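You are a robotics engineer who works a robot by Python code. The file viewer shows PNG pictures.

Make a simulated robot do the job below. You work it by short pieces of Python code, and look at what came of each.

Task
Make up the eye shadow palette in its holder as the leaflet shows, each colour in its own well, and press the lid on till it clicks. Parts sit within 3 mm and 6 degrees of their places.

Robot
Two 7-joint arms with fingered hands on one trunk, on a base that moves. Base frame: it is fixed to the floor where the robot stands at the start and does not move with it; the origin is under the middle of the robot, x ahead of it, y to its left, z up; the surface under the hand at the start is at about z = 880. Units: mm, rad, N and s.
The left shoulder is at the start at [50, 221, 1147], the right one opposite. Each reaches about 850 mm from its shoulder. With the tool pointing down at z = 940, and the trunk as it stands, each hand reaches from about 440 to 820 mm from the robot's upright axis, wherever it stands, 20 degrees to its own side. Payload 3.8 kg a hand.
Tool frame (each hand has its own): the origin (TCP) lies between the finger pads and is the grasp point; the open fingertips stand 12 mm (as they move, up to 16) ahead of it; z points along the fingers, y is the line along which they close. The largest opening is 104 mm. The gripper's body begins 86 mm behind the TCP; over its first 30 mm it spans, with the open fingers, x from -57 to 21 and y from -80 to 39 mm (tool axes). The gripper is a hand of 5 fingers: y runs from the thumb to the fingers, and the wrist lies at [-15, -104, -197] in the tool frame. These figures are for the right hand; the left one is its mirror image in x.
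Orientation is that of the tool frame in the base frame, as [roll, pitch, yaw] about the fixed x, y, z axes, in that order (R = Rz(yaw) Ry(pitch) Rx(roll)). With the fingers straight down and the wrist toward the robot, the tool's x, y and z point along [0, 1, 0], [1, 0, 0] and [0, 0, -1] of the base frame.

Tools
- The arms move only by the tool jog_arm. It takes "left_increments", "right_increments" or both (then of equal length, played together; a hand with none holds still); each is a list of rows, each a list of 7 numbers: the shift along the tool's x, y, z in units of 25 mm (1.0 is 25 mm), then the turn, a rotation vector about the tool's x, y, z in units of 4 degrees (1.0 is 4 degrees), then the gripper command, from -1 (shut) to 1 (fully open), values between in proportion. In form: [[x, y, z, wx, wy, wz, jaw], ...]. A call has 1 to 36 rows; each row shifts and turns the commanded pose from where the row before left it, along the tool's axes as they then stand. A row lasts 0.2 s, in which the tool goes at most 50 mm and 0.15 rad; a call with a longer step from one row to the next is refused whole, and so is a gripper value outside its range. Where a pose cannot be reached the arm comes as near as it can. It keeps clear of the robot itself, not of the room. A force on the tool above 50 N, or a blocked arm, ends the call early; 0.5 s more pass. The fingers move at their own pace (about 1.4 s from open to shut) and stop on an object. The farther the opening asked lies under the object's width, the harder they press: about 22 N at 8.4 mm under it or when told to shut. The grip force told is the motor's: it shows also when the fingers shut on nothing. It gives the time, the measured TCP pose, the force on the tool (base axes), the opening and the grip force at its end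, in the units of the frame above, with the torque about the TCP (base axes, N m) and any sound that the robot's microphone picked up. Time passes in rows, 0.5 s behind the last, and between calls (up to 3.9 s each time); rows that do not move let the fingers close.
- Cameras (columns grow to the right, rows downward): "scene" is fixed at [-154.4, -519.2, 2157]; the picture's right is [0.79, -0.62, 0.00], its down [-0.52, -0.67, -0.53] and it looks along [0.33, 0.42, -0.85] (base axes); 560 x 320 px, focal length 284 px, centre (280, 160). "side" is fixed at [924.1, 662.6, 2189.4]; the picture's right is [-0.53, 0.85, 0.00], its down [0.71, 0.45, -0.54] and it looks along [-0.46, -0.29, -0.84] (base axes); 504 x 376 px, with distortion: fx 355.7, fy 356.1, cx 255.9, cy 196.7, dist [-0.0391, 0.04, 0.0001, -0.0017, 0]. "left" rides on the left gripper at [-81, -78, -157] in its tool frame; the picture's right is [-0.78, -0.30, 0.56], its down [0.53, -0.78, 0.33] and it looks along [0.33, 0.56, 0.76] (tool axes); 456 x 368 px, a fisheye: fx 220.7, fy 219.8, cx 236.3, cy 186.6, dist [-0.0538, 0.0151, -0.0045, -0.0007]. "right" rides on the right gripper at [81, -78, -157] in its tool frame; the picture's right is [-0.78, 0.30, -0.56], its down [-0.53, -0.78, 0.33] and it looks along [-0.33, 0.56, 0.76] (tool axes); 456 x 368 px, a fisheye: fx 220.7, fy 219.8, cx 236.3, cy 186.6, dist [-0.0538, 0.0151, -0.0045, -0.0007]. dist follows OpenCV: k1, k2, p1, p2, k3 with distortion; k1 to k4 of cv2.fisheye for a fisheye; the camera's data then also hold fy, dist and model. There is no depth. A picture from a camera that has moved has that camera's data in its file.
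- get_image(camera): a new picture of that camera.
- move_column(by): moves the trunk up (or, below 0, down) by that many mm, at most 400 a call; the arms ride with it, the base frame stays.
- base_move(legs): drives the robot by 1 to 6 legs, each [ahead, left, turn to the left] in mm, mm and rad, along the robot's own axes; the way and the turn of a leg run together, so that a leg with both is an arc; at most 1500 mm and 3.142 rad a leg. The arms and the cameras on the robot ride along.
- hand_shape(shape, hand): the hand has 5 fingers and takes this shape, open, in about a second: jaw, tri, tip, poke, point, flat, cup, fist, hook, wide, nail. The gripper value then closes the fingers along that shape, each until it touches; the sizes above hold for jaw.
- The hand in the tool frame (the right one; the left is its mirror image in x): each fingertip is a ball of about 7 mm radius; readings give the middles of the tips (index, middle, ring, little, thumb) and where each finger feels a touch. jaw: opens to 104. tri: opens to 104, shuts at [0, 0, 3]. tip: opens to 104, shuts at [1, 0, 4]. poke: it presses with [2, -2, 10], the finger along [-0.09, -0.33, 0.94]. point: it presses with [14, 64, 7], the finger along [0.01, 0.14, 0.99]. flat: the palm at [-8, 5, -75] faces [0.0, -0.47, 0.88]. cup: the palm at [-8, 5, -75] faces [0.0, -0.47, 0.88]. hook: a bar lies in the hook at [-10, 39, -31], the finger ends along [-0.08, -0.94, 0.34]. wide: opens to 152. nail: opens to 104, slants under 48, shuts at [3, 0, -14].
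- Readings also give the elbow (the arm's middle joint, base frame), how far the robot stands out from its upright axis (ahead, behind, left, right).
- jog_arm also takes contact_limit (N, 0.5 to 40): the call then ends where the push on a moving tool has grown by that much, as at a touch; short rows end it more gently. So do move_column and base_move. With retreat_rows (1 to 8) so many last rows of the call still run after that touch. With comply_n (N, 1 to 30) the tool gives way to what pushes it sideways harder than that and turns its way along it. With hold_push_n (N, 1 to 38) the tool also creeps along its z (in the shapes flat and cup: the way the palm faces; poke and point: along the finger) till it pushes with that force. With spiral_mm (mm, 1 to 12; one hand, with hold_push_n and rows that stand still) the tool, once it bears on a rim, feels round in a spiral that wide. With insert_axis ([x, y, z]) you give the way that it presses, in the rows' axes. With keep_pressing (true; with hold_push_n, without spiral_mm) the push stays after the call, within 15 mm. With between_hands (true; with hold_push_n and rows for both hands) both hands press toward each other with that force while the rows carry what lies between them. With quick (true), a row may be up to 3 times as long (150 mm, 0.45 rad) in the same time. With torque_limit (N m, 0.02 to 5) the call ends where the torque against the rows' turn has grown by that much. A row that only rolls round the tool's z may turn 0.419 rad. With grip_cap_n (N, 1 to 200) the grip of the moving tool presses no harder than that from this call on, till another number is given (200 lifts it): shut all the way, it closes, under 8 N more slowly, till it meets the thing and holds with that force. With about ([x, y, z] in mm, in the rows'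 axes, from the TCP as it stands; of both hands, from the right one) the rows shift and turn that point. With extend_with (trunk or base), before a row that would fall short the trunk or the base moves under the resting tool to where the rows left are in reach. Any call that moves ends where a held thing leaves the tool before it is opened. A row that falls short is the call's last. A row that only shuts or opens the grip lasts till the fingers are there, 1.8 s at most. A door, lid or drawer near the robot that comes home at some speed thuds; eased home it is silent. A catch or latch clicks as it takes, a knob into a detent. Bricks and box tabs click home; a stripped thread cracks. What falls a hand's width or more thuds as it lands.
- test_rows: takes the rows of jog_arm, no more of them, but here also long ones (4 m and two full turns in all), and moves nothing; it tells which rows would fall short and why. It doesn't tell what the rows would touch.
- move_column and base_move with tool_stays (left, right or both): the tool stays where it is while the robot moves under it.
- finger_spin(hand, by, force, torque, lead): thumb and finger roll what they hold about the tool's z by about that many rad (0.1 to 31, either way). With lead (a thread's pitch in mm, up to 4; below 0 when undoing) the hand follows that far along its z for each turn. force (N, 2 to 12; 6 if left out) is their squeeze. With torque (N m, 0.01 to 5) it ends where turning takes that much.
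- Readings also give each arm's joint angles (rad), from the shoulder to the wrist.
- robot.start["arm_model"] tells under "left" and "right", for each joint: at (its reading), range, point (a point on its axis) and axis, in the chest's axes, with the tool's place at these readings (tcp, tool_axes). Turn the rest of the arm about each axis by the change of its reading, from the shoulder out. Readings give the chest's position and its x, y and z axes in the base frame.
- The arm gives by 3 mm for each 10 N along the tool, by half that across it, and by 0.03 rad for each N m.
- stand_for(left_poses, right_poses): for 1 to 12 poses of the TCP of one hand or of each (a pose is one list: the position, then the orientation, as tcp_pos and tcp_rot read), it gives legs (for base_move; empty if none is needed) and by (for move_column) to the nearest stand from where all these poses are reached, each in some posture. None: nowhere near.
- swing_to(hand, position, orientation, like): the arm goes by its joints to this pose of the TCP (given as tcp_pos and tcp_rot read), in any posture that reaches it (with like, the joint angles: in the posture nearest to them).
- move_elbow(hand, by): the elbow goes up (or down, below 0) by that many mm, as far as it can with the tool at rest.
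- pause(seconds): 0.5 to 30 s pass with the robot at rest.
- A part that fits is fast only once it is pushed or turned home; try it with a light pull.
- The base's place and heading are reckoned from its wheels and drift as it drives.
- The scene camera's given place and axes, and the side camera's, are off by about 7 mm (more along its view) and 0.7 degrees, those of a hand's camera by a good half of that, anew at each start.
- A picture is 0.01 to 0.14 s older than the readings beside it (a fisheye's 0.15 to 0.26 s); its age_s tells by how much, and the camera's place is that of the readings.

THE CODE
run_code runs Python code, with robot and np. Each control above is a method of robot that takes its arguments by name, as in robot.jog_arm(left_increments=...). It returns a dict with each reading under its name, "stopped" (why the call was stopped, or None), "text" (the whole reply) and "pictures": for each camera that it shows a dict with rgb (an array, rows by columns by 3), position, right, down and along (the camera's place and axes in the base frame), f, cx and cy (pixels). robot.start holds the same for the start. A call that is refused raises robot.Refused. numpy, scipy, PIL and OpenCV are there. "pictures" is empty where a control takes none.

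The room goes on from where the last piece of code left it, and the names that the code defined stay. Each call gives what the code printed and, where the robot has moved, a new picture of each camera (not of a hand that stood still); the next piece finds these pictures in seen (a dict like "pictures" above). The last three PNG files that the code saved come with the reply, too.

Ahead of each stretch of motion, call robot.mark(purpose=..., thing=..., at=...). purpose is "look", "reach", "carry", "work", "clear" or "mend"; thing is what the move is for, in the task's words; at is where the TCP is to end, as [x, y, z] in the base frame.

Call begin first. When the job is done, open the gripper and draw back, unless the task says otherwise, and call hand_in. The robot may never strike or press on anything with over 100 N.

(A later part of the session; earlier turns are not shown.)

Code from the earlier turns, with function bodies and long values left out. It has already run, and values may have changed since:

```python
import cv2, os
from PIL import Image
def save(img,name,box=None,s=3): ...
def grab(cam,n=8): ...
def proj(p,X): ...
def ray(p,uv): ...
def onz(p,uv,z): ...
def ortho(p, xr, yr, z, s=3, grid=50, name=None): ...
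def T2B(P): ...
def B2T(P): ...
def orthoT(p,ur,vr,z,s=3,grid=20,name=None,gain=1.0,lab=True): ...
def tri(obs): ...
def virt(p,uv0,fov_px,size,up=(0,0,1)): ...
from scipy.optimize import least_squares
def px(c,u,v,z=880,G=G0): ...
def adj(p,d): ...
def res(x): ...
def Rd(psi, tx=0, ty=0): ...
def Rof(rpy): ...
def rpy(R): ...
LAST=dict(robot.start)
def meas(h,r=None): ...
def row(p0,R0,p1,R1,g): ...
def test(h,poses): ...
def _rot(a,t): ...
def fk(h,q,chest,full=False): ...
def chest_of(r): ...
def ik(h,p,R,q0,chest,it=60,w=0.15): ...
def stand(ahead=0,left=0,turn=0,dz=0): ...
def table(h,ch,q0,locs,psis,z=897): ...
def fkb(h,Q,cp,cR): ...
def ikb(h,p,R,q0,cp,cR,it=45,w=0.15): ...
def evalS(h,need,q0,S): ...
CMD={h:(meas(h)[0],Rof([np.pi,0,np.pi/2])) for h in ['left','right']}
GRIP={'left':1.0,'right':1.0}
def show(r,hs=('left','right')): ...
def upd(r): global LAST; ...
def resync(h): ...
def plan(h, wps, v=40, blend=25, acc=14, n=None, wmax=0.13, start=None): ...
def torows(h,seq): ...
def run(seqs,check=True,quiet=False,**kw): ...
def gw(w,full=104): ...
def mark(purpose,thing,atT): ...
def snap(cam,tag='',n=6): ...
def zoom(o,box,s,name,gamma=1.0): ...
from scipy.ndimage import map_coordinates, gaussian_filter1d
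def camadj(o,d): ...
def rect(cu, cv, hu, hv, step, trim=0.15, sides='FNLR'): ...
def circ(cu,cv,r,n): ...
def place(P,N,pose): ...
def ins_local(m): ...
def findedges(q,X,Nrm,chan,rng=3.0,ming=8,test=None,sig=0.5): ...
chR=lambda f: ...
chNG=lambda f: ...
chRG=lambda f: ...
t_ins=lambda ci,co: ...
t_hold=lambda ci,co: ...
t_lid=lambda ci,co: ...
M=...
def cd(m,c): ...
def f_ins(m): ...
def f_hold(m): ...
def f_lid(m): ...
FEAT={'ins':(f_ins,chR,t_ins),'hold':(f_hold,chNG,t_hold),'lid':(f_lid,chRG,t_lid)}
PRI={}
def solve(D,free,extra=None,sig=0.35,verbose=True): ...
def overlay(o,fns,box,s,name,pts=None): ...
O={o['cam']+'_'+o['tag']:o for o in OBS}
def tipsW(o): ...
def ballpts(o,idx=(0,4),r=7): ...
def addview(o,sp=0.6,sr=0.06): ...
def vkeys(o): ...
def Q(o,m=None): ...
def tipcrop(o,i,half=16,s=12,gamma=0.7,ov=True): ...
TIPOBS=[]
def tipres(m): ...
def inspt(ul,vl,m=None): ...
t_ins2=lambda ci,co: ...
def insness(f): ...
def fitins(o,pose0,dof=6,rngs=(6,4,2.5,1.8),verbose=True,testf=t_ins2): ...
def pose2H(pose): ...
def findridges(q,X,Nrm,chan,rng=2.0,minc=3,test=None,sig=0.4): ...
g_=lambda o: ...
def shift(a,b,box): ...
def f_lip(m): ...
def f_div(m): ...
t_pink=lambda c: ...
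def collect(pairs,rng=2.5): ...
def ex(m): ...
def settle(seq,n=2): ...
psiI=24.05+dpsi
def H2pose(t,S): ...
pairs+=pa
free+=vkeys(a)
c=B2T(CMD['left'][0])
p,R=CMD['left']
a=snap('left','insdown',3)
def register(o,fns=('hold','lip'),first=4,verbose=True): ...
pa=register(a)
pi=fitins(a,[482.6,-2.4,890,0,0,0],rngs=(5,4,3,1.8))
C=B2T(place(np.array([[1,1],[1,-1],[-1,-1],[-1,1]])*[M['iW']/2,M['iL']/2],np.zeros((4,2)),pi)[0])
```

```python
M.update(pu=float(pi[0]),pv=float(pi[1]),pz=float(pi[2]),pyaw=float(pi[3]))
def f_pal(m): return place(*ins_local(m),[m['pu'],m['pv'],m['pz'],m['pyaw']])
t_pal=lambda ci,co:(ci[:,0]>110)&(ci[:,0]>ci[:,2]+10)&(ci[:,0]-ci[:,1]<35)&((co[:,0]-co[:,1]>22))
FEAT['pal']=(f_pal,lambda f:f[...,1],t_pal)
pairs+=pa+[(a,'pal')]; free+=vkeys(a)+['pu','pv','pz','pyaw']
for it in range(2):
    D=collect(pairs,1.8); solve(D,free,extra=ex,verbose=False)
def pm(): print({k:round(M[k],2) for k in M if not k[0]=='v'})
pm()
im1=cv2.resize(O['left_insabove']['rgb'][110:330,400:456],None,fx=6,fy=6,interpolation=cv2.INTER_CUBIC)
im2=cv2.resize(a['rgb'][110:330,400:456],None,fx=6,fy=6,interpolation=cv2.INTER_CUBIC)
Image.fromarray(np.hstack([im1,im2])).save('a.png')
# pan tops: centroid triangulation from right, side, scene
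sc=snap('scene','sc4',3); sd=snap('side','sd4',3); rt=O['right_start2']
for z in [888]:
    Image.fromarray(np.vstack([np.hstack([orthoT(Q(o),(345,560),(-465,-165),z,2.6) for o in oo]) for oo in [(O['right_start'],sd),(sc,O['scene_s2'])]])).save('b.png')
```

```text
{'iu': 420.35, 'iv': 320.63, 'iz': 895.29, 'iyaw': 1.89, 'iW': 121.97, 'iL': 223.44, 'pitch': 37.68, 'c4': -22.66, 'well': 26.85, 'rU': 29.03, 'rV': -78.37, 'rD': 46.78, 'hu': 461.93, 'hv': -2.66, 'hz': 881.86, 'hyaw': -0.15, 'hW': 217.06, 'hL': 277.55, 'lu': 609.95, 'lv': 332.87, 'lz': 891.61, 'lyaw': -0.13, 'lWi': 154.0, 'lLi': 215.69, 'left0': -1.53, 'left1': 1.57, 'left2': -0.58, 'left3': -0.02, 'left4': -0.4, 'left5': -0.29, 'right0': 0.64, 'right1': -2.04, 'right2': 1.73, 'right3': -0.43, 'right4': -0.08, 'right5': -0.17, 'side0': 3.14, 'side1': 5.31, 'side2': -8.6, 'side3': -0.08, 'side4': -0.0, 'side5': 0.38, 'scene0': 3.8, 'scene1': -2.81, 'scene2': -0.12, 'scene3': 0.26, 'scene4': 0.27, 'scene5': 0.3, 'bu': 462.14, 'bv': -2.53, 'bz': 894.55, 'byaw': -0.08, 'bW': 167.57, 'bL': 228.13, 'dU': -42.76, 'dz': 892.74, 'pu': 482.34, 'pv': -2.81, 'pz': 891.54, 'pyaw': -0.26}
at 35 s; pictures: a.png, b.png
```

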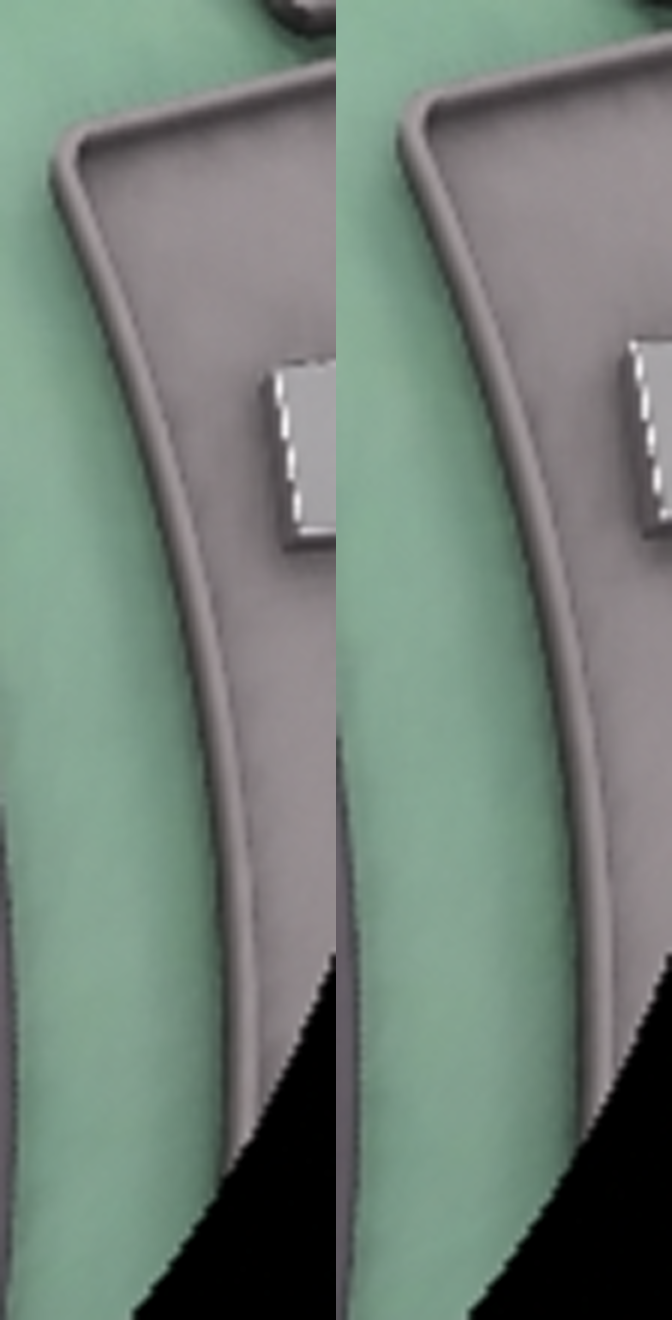

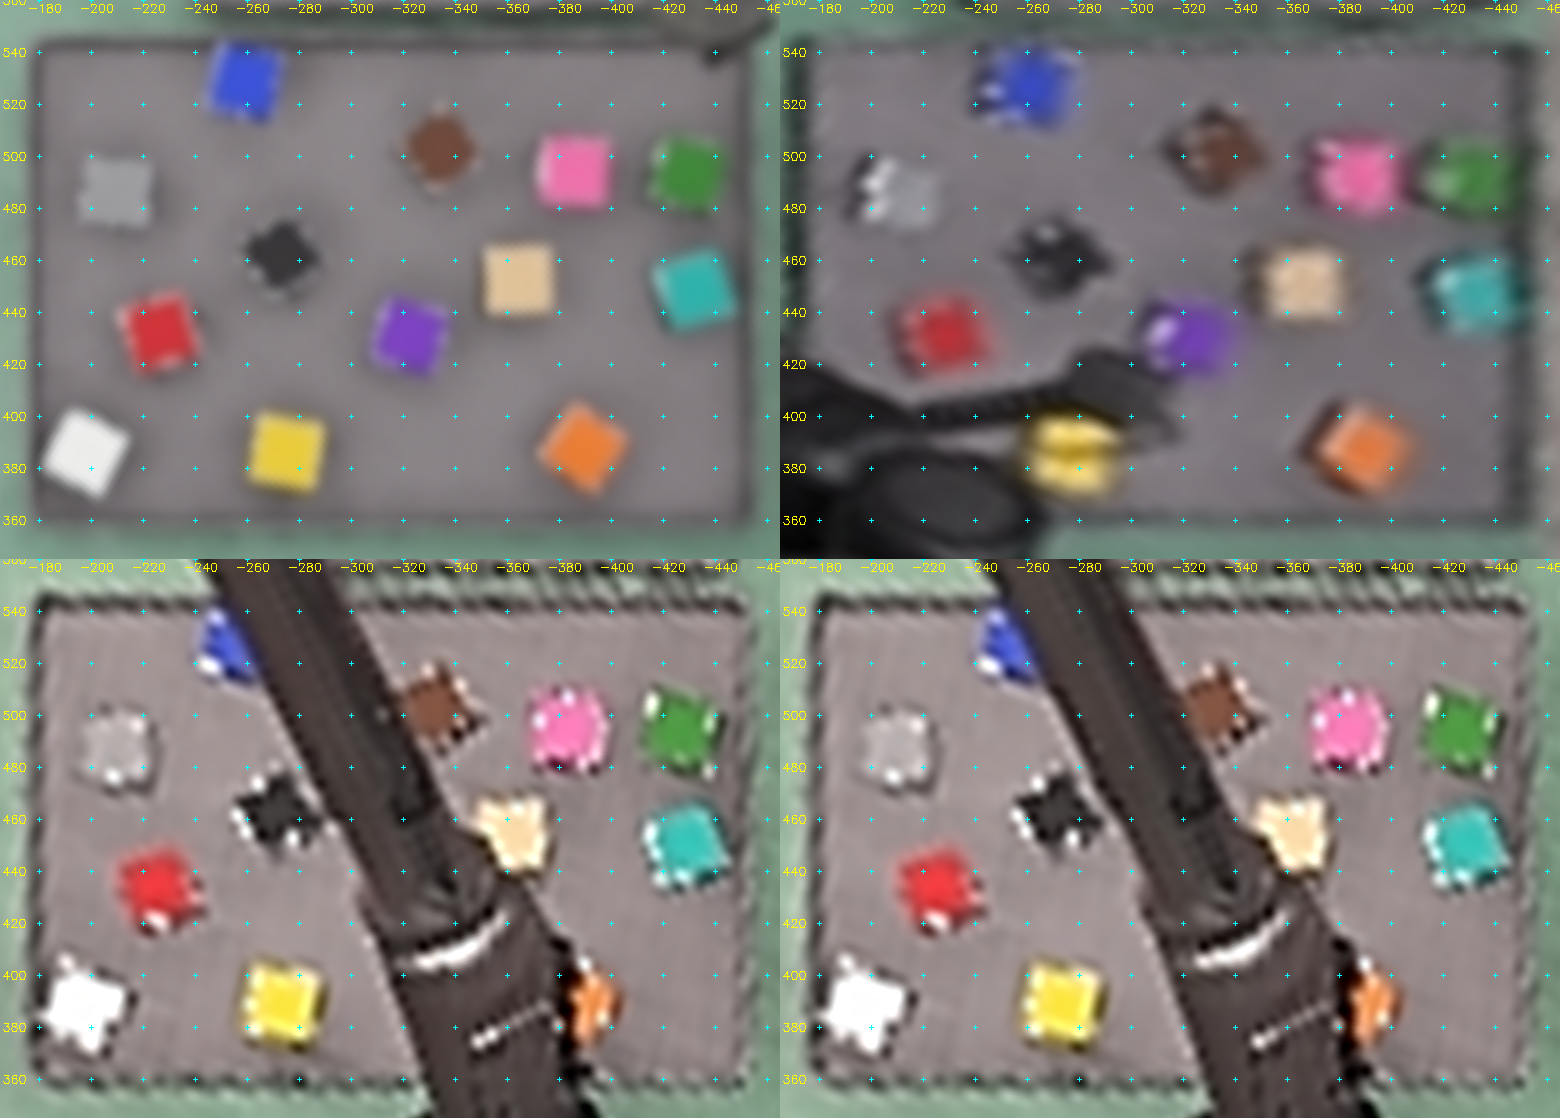

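```python
CH=chest_of(LAST); print(CH[0]); qR=np.array(LAST['right_joint angles'])
PAN={'white':[386,-198,-25],'yellow':[386,-275.5,-7],'orange':[388,-389,-38],'brown':[502,-334,40],'pink':[494,-386,-1],'red':[431,-226,14],'purple':[430,-322,-13],'black':[461,-273,35],'teal':[448,-432,15],'green':[493,-429,-7],'blue':[528,-259,-10],'grey':[486,-209,-2],'beige':[452,-364,2]}
WELL={}
for i,rw in zip((1,0,-1),[['white','yellow','orange','brown'],['pink','red','purple','black'],['teal','green','blue','grey']]):
    for j,n in zip((3,2,1,0),rw): WELL[n]=(i,j)
def wellpos(n,m=None):
    m=m or M
    if n in WELL: i,j=WELL[n]; l=np.array([i*m['pitch'],m['c4']+j*m['pitch']])
    else: l=np.array([m['rU']*(1 if n=='rpink' else -1),m['rV']])
    a=np.radians(m['pyaw']); return np.array([m['pu'],m['pv']])+np.array([[np.cos(a),-np.sin(a)],[np.sin(a),np.cos(a)]])@l
def margins(P,psis,z=892,h='right',q0=None,ch=None):
    ch=ch or CH
    p=np.array([T2B([P[0],P[1],z])]*len(psis)); R=np.array([Rd(s) for s in psis])
    return ikb(h,p,R,qR if q0 is None else q0,ch[0],ch[1],it=70)[1]
for n,(u,v,yw) in PAN.items():
    if n=='beige': continue
    ps=[yw-90,yw,yw+90,yw+180]
    print('%7s'%n,ps,margins((u,v),ps),'well',np.round(wellpos(n),1),margins(wellpos(n),[0,90,180],897))
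# park pose for the left hand
for P,psi,ty in [([470,230,985],5,30),([470,230,985],5,-30),([480,240,985],0,-35),([480,240,985],-10,-35)]:
    R=Rd(psi,0,ty); p=T2B(P); o=O['left_insdown']; p0,R0=o['tcp']; q=Q(o); Tm=R@R0.T
    q2=dict(q); q2['position']=p+Tm@(q['position']-p0)
    for k in('right','down','along'): q2[k]=Tm@q[k]
    print(P,psi,ty,'z axis',B2T(R[:,2]),'cam',B2T(q2['position']),np.round(proj(q2,T2B([[546,112,892],[546,-117,892],[378,-117,892],[378,112,892],[386,-198,890]]))).tolist(),ik('left',p,R,LAST['left_joint angles'],CH)[1:3])
```

```text
[ -24.9    0.2 1305.7]
  white [-115, -25, 65, 155] [0.   0.12 0.36 0.4 ] well [520.4  87.4] [ 0.55  0.78 -0.06]
 yellow [-97, -7, 83, 173] [0.12 0.15 0.51 0.34] well [520.3  49.7] [0.56 0.75 0.17]
 orange [-128, -38, 52, 142] [0.17 0.26 0.53 0.32] well [520.1  12.1] [0.59 0.72 0.18]
  brown [-50, 40, 130, 220] [0.54 0.71 0.3  0.19] well [519.9 -25.6] [0.6  0.7  0.19]
   pink [-91, -1, 89, 179] [0.26 0.62 0.45 0.05] well [482.7  87.6] [0.49 0.77 0.22]
    red [-76, 14, 104, 194] [0.2  0.27 0.52 0.21] well [482.6  49.9] [0.52 0.75 0.23]
 purple [-103, -13, 77, 167] [0.16 0.3  0.52 0.28] well [482.4  12.2] [0.55 0.73 0.24]
  black [-55, 35, 125, 215] [0.4  0.51 0.42 0.07] well [482.2 -25.5] [0.49 0.7  0.24]
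   teal [-75, 15, 105, 195] [ 0.44  0.67  0.36 -0.14] well [445.1  87.8] [0.45 0.77 0.27]
  green [-97, -7, 83, 173] [ 0.27  0.69  0.44 -0.02] well [444.9  50.1] [0.48 0.74 0.28]
   blue [-100, -10, 80, 170] [0.14 0.53 0.59 0.17] well [444.7  12.4] [0.46 0.69 0.28]
   grey [-92, -2, 88, 178] [0.13 0.38 0.59 0.21] well [444.6 -25.3] [0.38 0.65 0.27]
[470, 230, 985] 5 30 z axis [-0.04  0.5  -0.87] cam [ 403.95   73.59 1082.26] [[346.0, 98.0], [438.0, -23.0], [523.0, 96.0], [436.0, 247.0], [490.0, 70.0]] (np.float64(9.885043718411142e-14), np.float64(0.44671420785492444))
[470, 230, 985] 5 -30 z axis [ 0.04 -0.5  -0.87] cam [ 390.07  232.25 1163.58] [[310.0, 186.0], [407.0, 160.0], [447.0, 234.0], [352.0, 292.0], [461.0, 216.0]] (np.float64(2.981190982947663e-13), np.float64(0.6147447770537524))
[480, 240, 985] 0 -35 z axis [ 0.   -0.57 -0.82] cam [ 400.57  264.74 1162.1 ] [[306.0, 191.0], [394.0, 163.0], [435.0, 230.0], [355.0, 290.0], [447.0, 213.0]] (np.float64(4.40303156141203e-13), np.float64(0.16115200779500105))
[480, 240, 985] -10 -35 z axis [-0.1  -0.56 -0.82] cam [ 406.07  278.15 1162.1 ] [[293.0, 182.0], [373.0, 144.0], [423.0, 201.0], [357.0, 270.0], [432.0, 184.0]] (np.float64(49.93864523452353), np.float64(0.0))
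at 35 s; pictures: none, as the robot has not moved
```

```python
mark('reach','white pan',[392,-205,975])
r=upd(robot.hand_shape(shape='nail',hand='right')); show(r,['right'])
c=B2T(CMD['left'][0])
sl=plan('left',[(c+[0,0,45],None,None),([480,245,985],Rd(3,0,-35),None)],v=36,acc=9,blend=30)
sr=plan('right',[([392,-205,975],Rd(65),gw(36))],v=32,acc=8,n=len(sl)+1)
print(len(sl),len(sr))
r=run({'left':settle(sl,3),'right':settle(sr)})
L=snap('left','park',4); Rr=snap('right','overwhite',4); addview(L,1.5,0.12); addview(Rr,1.2,0.1)
zoom(L,(280,120,456,320),7,'a.png')
zoom(Rr,(40,90,300,340),5,'b.png',0.8)
```

```text
t 36.4 stopped None
right T [ 523.2 -286.1 1209.8] psi 23.9 ztilt [-0.1 -0.1] err [-0.3  0.7  1.1] [-0.06  0.14 -0.05] F [ 0.7 -0.4  0.7] M [0.02 0.02 0.02] w 97.7 gf 0.0
   tips [[-0.9, 58.1, 2.0], [-8.6, -4.0, -45.8], [-25.2, -6.3, -53.2], [-35.9, -9.2, -56.0], [-0.5, -58.8, 1.8]] q [0.11, 0.939, 0.724, 2.046, 1.119, -1.857, 0.023]
13 14
t 40.5 stopped None
left T [479.6 245.9 985.2] psi 3.3 ztilt [  1.8 -32.8] err [-0.4  0.9  0.2] [0.05 0.08 0.29] F [-0.4  0.5 -0.2] M [-0.02 -0.01  0.  ] w 68.0 gf 0.0
   tips [[0.3, 40.6, 4.1], [8.7, -4.0, -47.3], [24.4, -7.0, -55.7], [36.0, -8.0, -61.8], [-0.1, -41.2, 2.8]] q [1.138, 0.703, -1.41, 1.475, -1.569, 0.588, -2.719]
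right T [ 391.3 -204.2  976.1] psi 65.1 ztilt [0.1 0.2] err [-0.7  0.8  1.1] [ 0.24 -0.11  0.05] F [-0.2  0.1 -0.1] M [-0.01 -0.01 -0.01] w 35.1 gf 0.0
   tips [[1.8, 25.2, -13.8], [-9.1, -4.0, -46.8], [-25.0, -7.7, -54.8], [-35.8, -7.9, -62.4], [2.7, -25.8, -14.7]] q [-0.548, 0.44, 0.663, 2.302, 1.196, -1.489, -0.787]
    left_mean force: [0.11, -0.08, -0.14] | right_mean force: [-0.03, 0.13, -0.01] | left joints allow a turn about the tool's z of: [0.0, -2.094] | right joints allow a turn about the tool's z of: [0.524, -3.142]
at 41 s; pictures: scene, right, left, side, a.png, b.png
```

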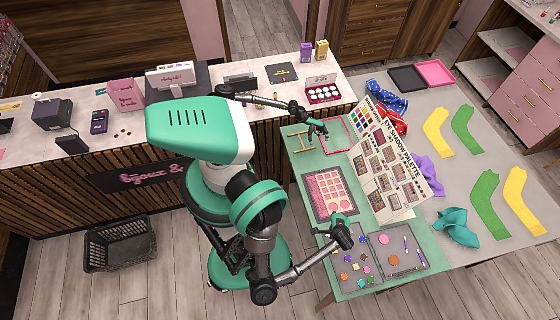

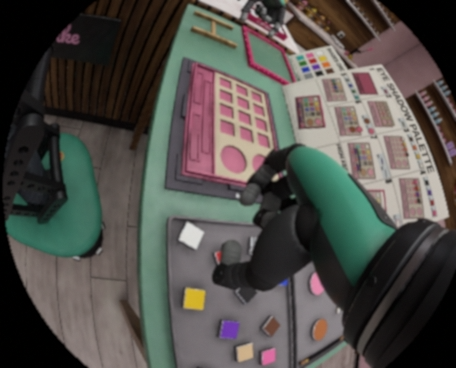

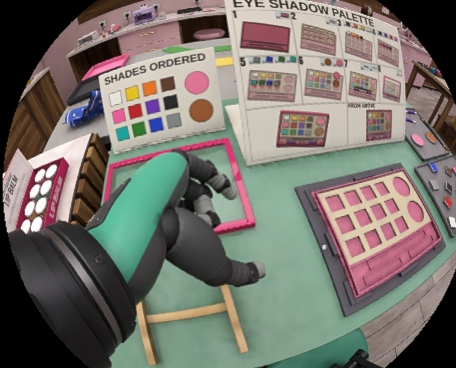

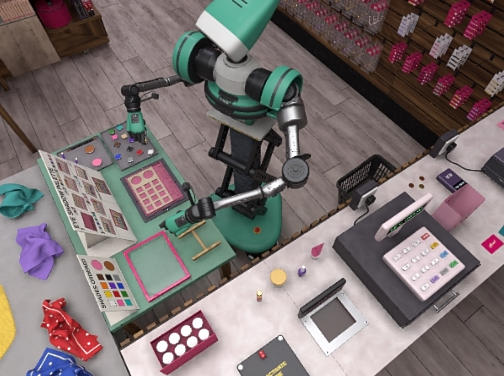

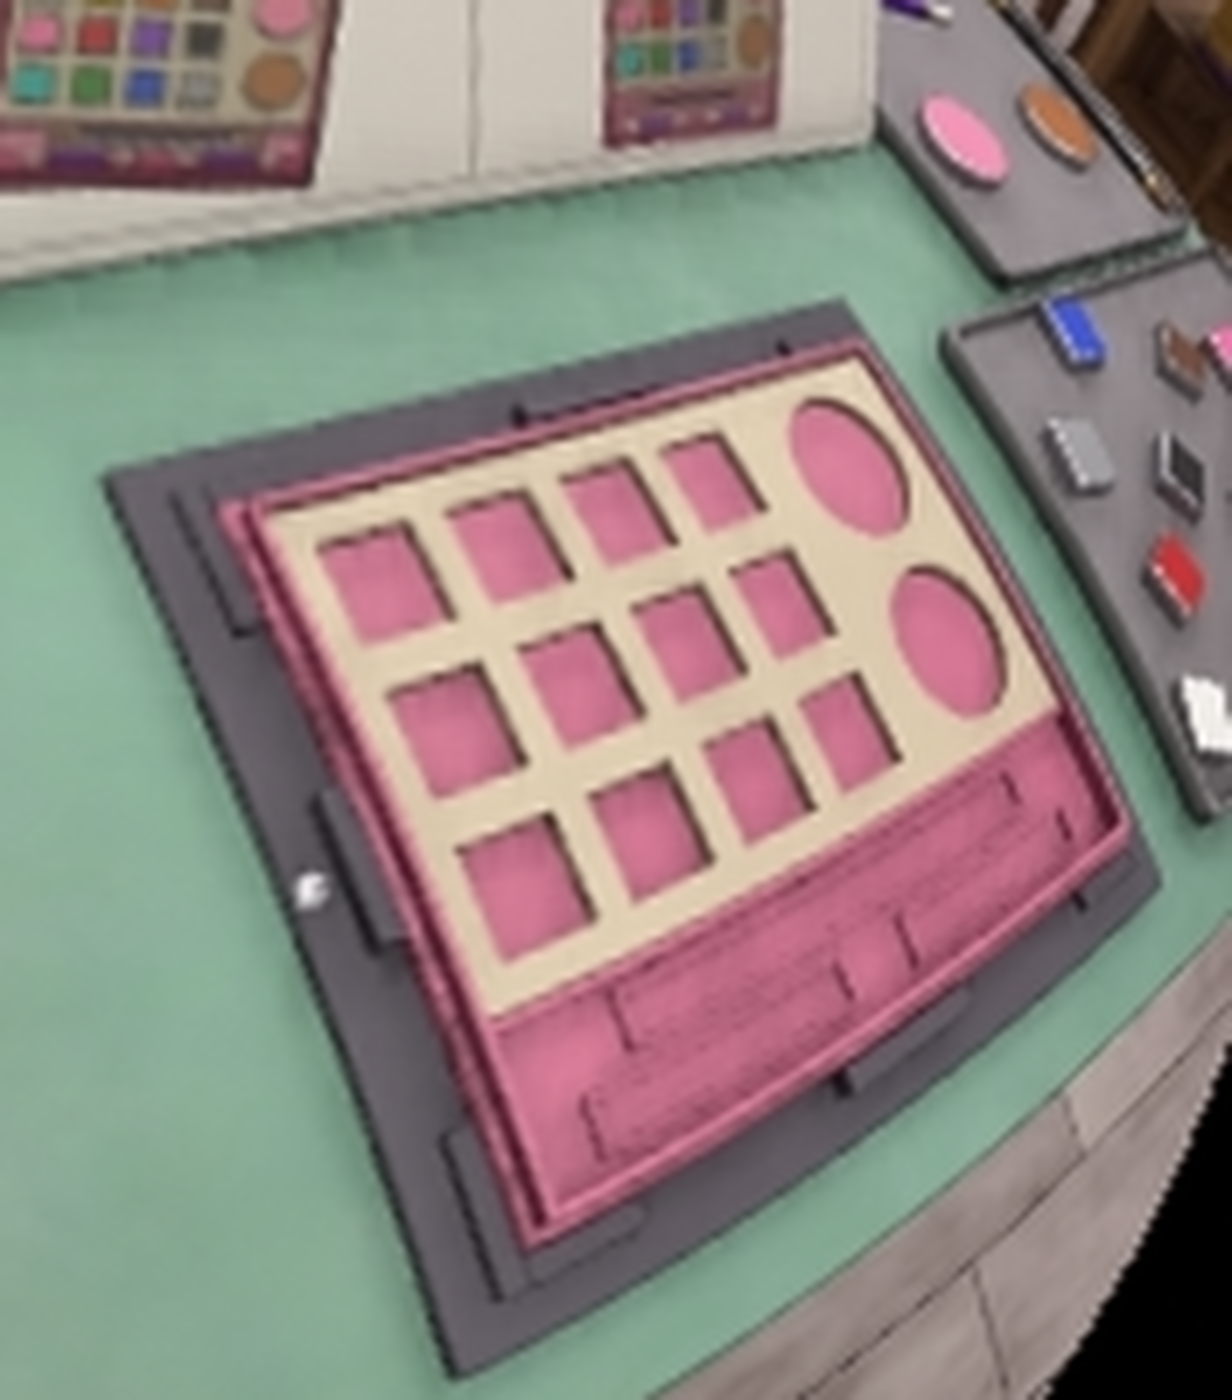

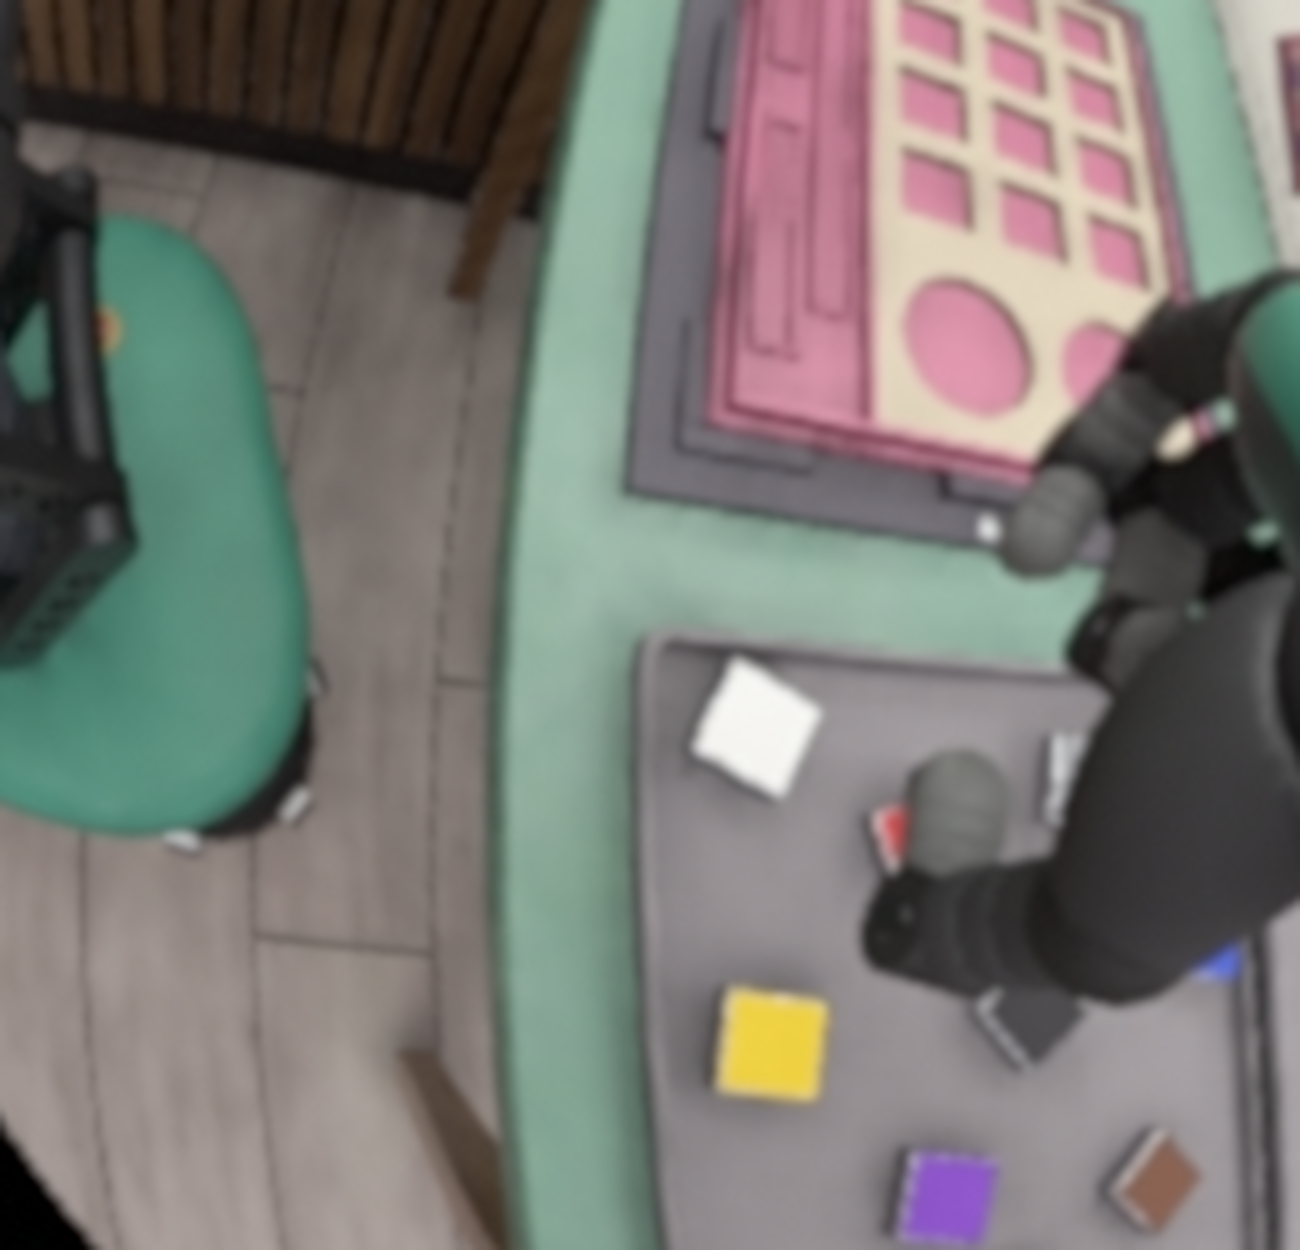

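```python
O['left_park']=L; O['right_overwhite']=Rr
addview(O['right_start'],0.8,0.08)
for o in (L,Rr):
    pa=register(o,('hold','pal'),first=5)
    pairs+=pa; free+=vkeys(o)
pairs.append((L,'lid')); free+=vkeys(O['right_start'])
for it in range(2):
    D=collect(pairs,1.8); solve(D,free,extra=ex,verbose=False)
pm()
for o in (L,Rr,O['right_start']): print(o['tag'],[round(M[k],2) for k in vkeys(o)])
Image.fromarray(np.vstack([np.hstack([tipcrop(o,i,20,12,0.6) for o in (O['right_start'],Rr)]) for i in (0,4)])).save('a.png')
orthoT(Q(Rr),(345,520),(-400,-165),889,6,grid=10,name='b.png');
zoom(Rr,(200,150,310,310),9,'c.png',0.55)
```

```text
v17_0=-3.10(0.53) v17_1=0.22(0.58) v17_2=-1.82(0.45) v17_3=-0.01(0.09) v17_4=0.11(0.08) v17_5=-0.00(0.06)
left park hold 64 mean -0.01 mad 0.09; left park pal 312 mean 0.08 mad 0.20; 
v18_0=-1.06(0.53) v18_1=0.70(0.54) v18_2=0.18(0.78) v18_3=0.11(0.08) v18_4=-0.02(0.07) v18_5=0.08(0.07)
right overwhite hold 32 mean 0.07 mad 0.20; right overwhite pal 281 mean -0.10 mad 0.29; 
{'iu': 420.15, 'iv': 319.49, 'iz': 896.64, 'iyaw': 1.93, 'iW': 121.79, 'iL': 223.0, 'pitch': 37.56, 'c4': -22.58, 'well': 26.83, 'rU': 28.98, 'rV': -78.22, 'rD': 46.7, 'hu': 461.93, 'hv': -3.33, 'hz': 883.18, 'hyaw': -0.11, 'hW': 216.91, 'hL': 277.19, 'lu': 609.57, 'lv': 331.89, 'lz': 892.91, 'lyaw': -0.08, 'lWi': 154.0, 'lLi': 215.38, 'left0': -1.74, 'left1': 1.24, 'left2': -1.73, 'left3': -0.03, 'left4': -0.36, 'left5': -0.33, 'right0': 0.79, 'right1': -0.8, 'right2': 1.93, 'right3': -0.24, 'right4': -0.1, 'right5': -0.11, 'side0': 2.36, 'side1': 4.23, 'side2': -7.36, 'side3': -0.06, 'side4': -0.01, 'side5': 0.32, 'scene0': 3.91, 'scene1': -3.04, 'scene2': 0.01, 'scene3': 0.24, 'scene4': 0.28, 'scene5': 0.26, 'bu': 462.12, 'bv': -3.17, 'bz': 895.88, 'byaw': -0.05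, 'bW': 167.45, 'bL': 227.82, 'dU': -42.74, 'dz': 894.13, 'pu': 482.2, 'pv': -3.51, 'pz': 893.16, 'pyaw': -0.21}
park [-1.88, -0.44, -1.42, -0.0, 0.08, 0.05]
overwhite [-0.39, 0.18, 0.46, 0.07, -0.0, 0.03]
start [0.26, -0.17, -0.0, -0.07, -0.01, -0.03]
at 41 s; pictures: a.png, b.png, c.png
```

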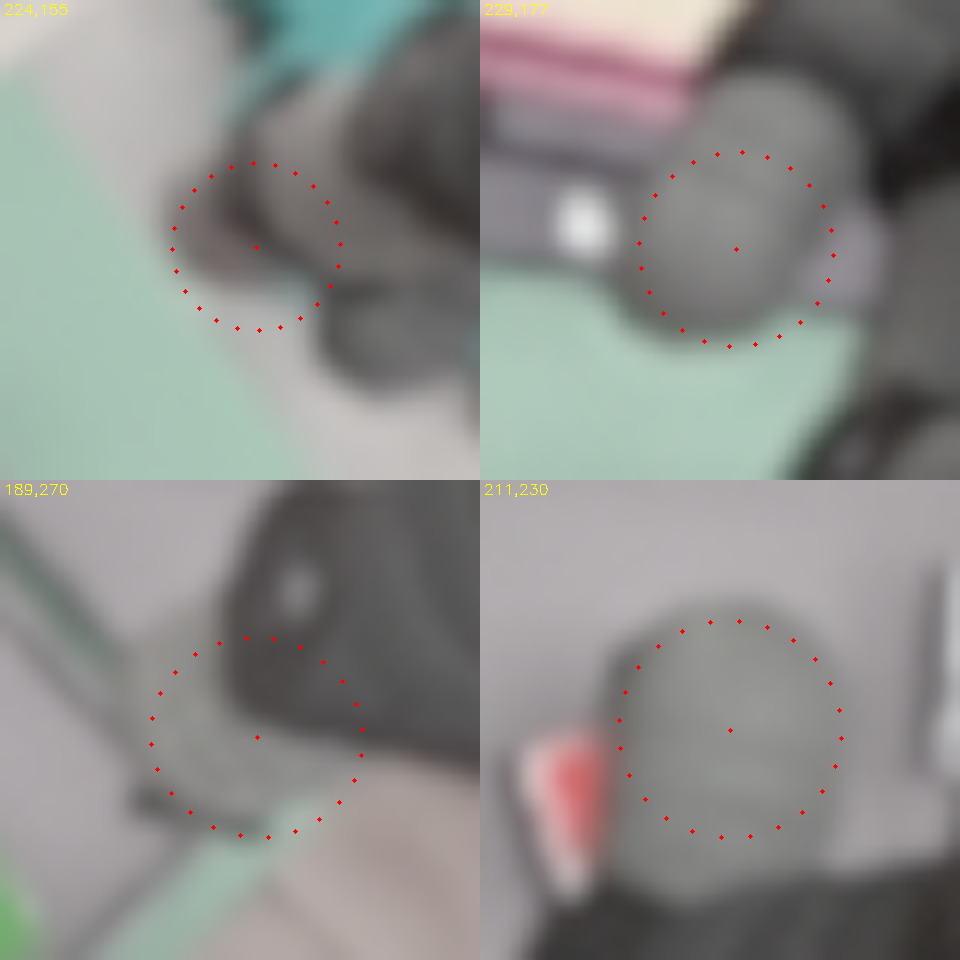

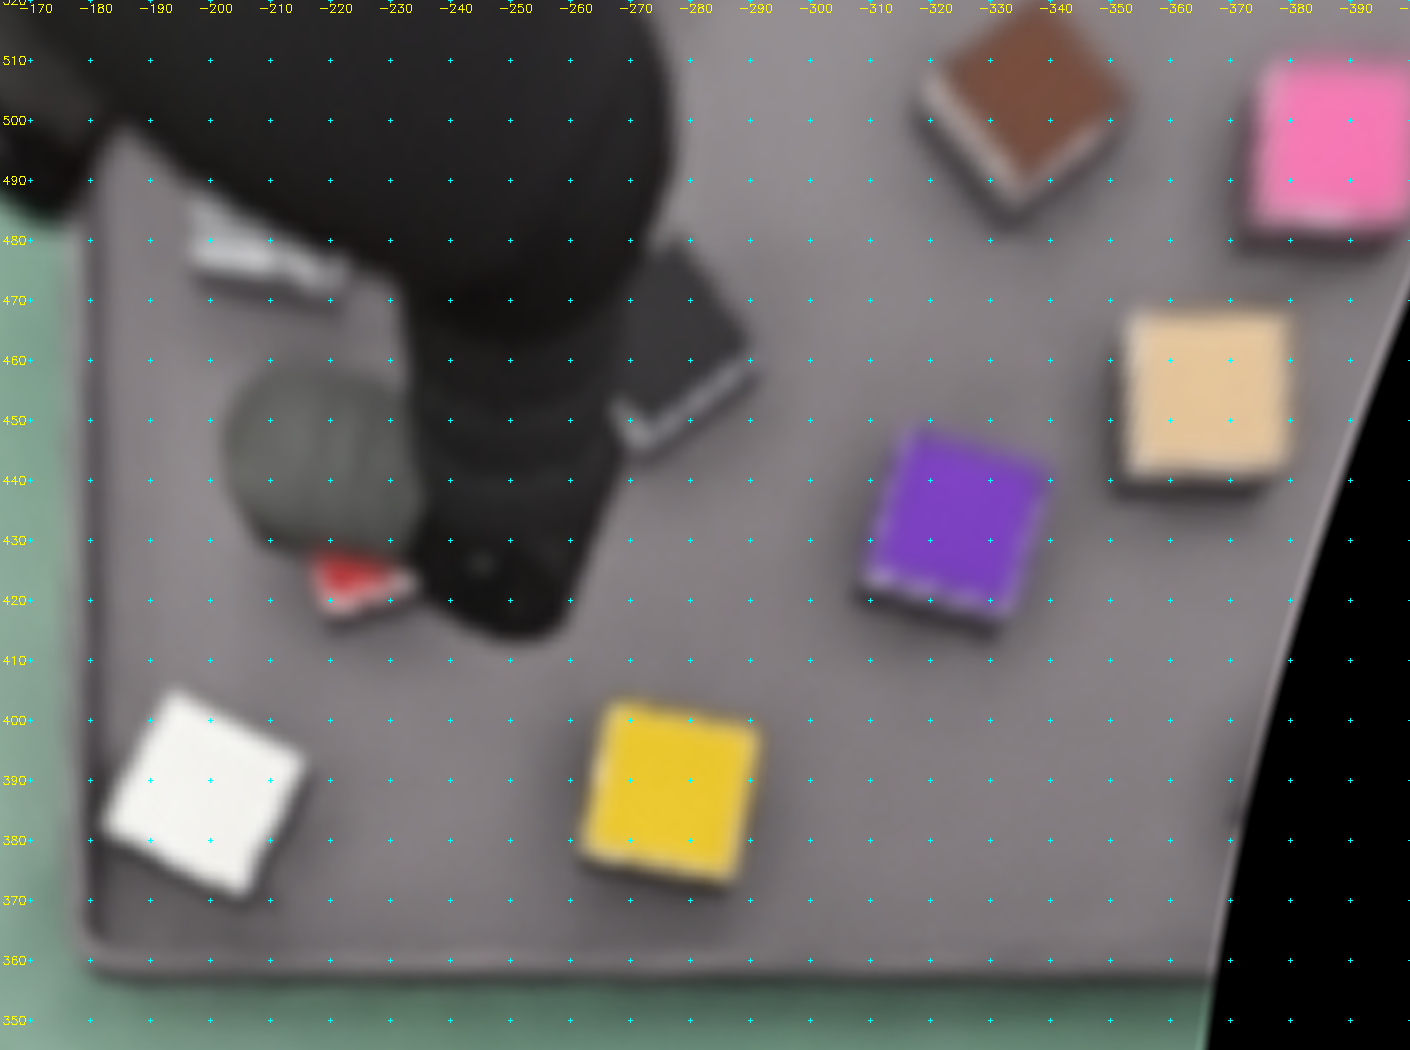

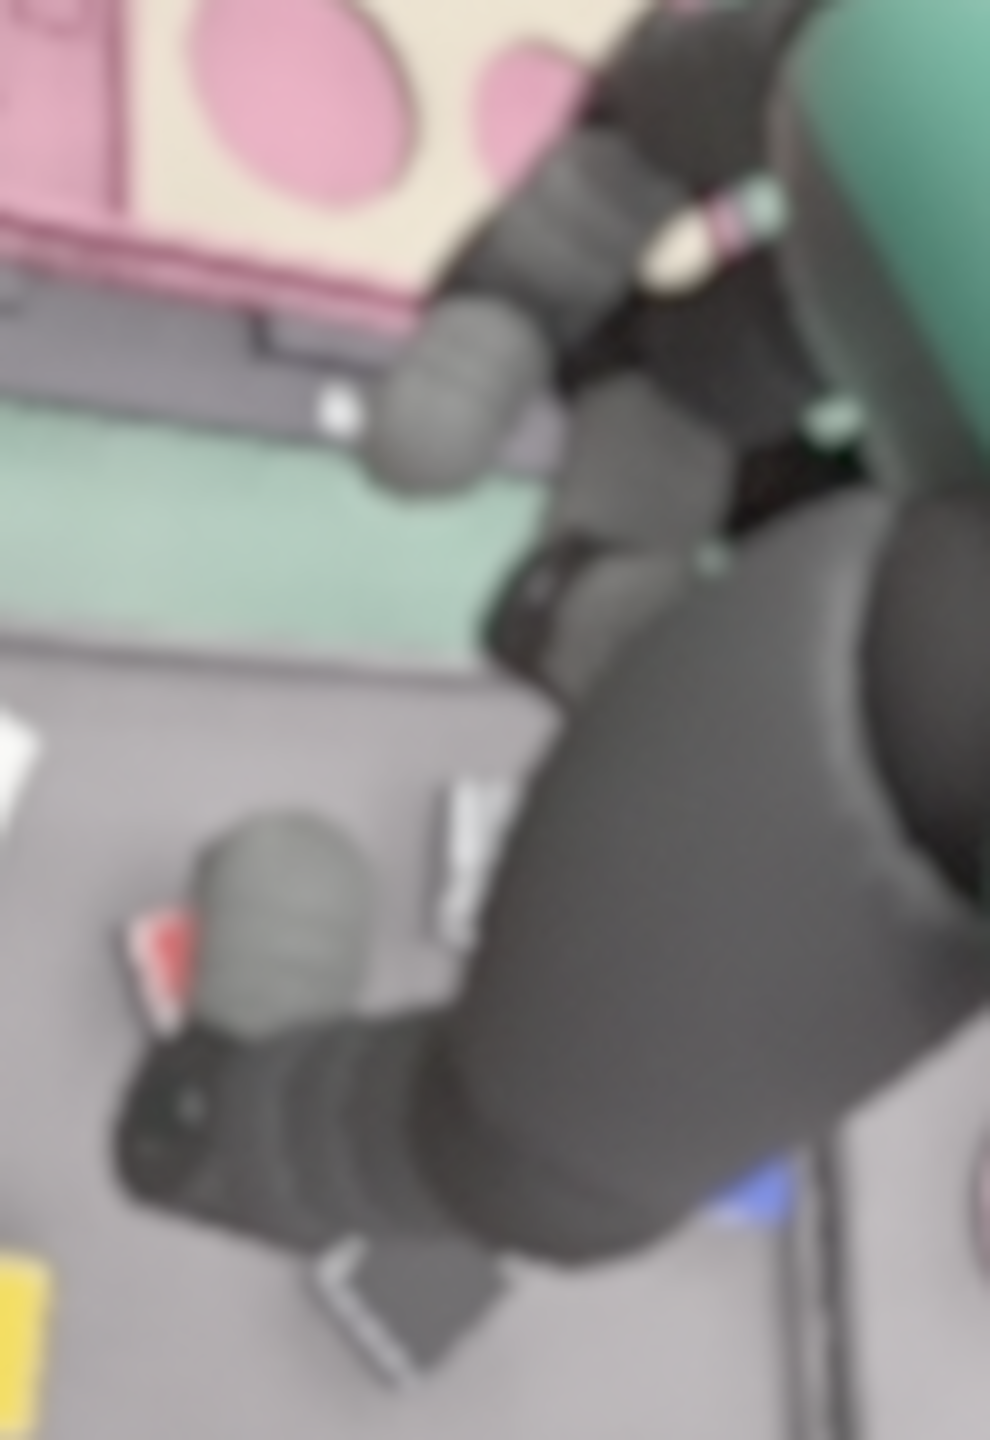

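```python
for o,i,d in [(O['right_start'],0,(-1.0,-1.6)),(O['right_start'],4,(-2.0,-1.0)),(Rr,0,(-2,0.3)),(Rr,4,(-0.3,-1.2))]:
    TIPOBS.append((o,i,proj(Q(o),tipsW(o)[i])+d))
D=collect(pairs,1.8); solve(D,free,extra=ex,verbose=False); pm()
def lin(f): return (np.maximum(f,0)/255)**2.2
def samp(img,uv,order=1): return np.stack([map_coordinates(img[...,c],[uv[...,1],uv[...,0]],order=order,mode='nearest') for c in range(img.shape[2])],-1)
def panchan(n,col):
    if n=='white': return lambda f:f.mean(-1)
    if n=='grey': return lambda f:f.mean(-1)
    if n=='black': return lambda f:-f.mean(-1)
    c=col-col.mean(); c/=np.linalg.norm(c)
    return lambda f:(f-f.mean(-1,keepdims=True))@c
def fitpan(views,n,pose,size=24,freez=False,freesize=True,rngs=(3,2,1.5),verbose=True,ming=3,rad=None):
    x=np.r_[pose[:4],size].astype(float)
    def mod(x):
        P,N=rect(0,0,x[4]/2,x[4]/2,9) if rad is None else circ(0,0,x[4]/2,36)
        return place(P,N,x[:4])
    fr=[0,1]+([3] if rad is None else [])+([2] if freez else [])+([4] if freesize else [])
    for rng in rngs:
        DD=[]
        for o in views:
            q=Q(o); col=samp(o['f32'],proj(q,T2B(x[:3]))[None])[0]; X,N=mod(x)
            E,nn,ok=findedges(q,X,N,panchan(n,col),rng,ming=ming,sig=0.6,test=lambda ci,co:(np.linalg.norm(ci-col,axis=1)<70))
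            DD.append((q,E,nn,ok))
        def res(y):
            z=x.copy(); z[fr]=y; X=mod(z)[0]
            return np.concatenate([np.sum((proj(q,X[ok])-E[ok])*nn[ok],1) for q,E,nn,ok in DD])
        s=least_squares(res,x[fr],loss='soft_l1',f_scale=0.3); x[fr]=s.x
    if verbose: print('%7s'%n,np.round(x,2),[int(d[3].sum()) for d in DD],'mad %.2f'%(1.48*np.median(np.abs(s.fun))))
    return x
for n in ['white','yellow','purple','beige','brown','pink']:
    u,v,yw=PAN[n]; fitpan([O['right_start'],Rr],n,[u+1,v,890,yw],freez=True)
for n in ['white','yellow','purple']:
    u,v,yw=PAN[n]; fitpan([Rr],n,[u+1,v,890,yw])
for n in ['red','blue']:
    u,v,yw=PAN[n]; fitpan([O['right_start'],L],n,[u,v,890,yw],freez=True)
```

```text
{'iu': 420.13, 'iv': 319.25, 'iz': 896.93, 'iyaw': 1.94, 'iW': 121.82, 'iL': 223.06, 'pitch': 37.57, 'c4': -22.59, 'well': 26.84, 'rU': 28.99, 'rV': -78.24, 'rD': 46.71, 'hu': 462.0, 'hv': -3.7, 'hz': 883.44, 'hyaw': -0.1, 'hW': 217.0, 'hL': 277.36, 'lu': 609.58, 'lv': 331.7, 'lz': 893.2, 'lyaw': -0.07, 'lWi': 154.0, 'lLi': 215.46, 'left0': -1.7, 'left1': 1.06, 'left2': -2.16, 'left3': -0.04, 'left4': -0.37, 'left5': -0.34, 'right0': 1.6, 'right1': -0.24, 'right2': 1.66, 'right3': -0.23, 'right4': -0.11, 'right5': -0.11, 'side0': 2.51, 'side1': 4.21, 'side2': -7.76, 'side3': -0.05, 'side4': -0.02, 'side5': 0.31, 'scene0': 3.84, 'scene1': -2.95, 'scene2': -0.54, 'scene3': 0.24, 'scene4': 0.28, 'scene5': 0.24, 'bu': 462.19, 'bv': -3.54, 'bz': 896.15, 'byaw': -0.03, 'bW': 167.52, 'bL': 227.96, 'dU': -42.76, 'dz': 894.4, 'pu': 482.28, 'pv': -3.9, 'pz': 893.45, 'pyaw': -0.19}
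  white [ 386.99 -199.5   891.47  -27.04   25.66] [36, 36] mad 0.36
 yellow [ 386.76 -276.37  894.12  -11.35   23.8 ] [36, 36] mad 0.22
 purple [ 431.01 -323.19  893.84  -16.23   23.88] [36, 36] mad 0.14
  beige [ 452.24 -364.43  893.99    0.15   24.73] [36, 36] mad 0.31
  brown [ 501.92 -335.28  893.55   38.14   22.3 ] [36, 36] mad 0.39
   pink [ 493.43 -385.99  893.47   -4.16   24.61] [36, 34] mad 0.14
  white [ 387.62 -199.54  890.    -26.94   25.75] [36] mad 0.13
 yellow [ 388.45 -277.23  890.    -11.44   24.12] [36] mad 0.07
 purple [ 433.25 -324.78  890.    -15.79   24.29] [36] mad 0.05
    red [ 432.48 -227.37  892.51   15.91   23.6 ] [36, 35] mad 0.12
   blue [ 528.42 -259.71  892.28  -11.76   24.44] [36, 36] mad 0.15
at 41 s; pictures: none, as the robot has not moved
```

```python
mark('reach','white pan',[388.1,-197.3,913])
r=upd(robot.hand_shape(shape='tip',hand='right')); GRIP['right']=gw(30)
r=run({'right':settle(plan('right',[([388.1,-197.3,935],Rd(153),gw(30)),([388.1,-197.3,913],None,None)],v=30,acc=8,blend=25))})
Rr=snap('right','hoverwhite',4); addview(Rr,1.2,0.1); O['right_hoverwhite']=Rr
overlay(Rr,[],(170,160,310,300),9,'a.png',ballpts(Rr));
```

```text
t 45.4 stopped None
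right T [ 387.7 -196.4  913.3] psi 152.8 ztilt [ 0.1 -0.1] err [-0.4  0.9  0.3] [-0.12 -0.11 -0.22] F [ 0.1  0.4 -0.8] M [-0.   -0.04  0.  ] w 29.2 gf 0.0
   tips [[-0.5, 22.1, 3.4], [-9.1, -4.0, -46.8], [-25.0, -7.7, -54.8], [-37.0, -8.6, -61.7], [0.0, -21.3, 3.1]] q [-0.058, 1.075, -0.166, 1.806, 1.623, -1.717, -1.948]
    left_mean force: [-0.06, 0.07, -0.29] | right_mean force: [0.46, 0.32, 0.15] | right joints allow a turn about the tool's z of: [3.316, -1.571]
at 45 s; pictures: scene, right, side, a.png
```

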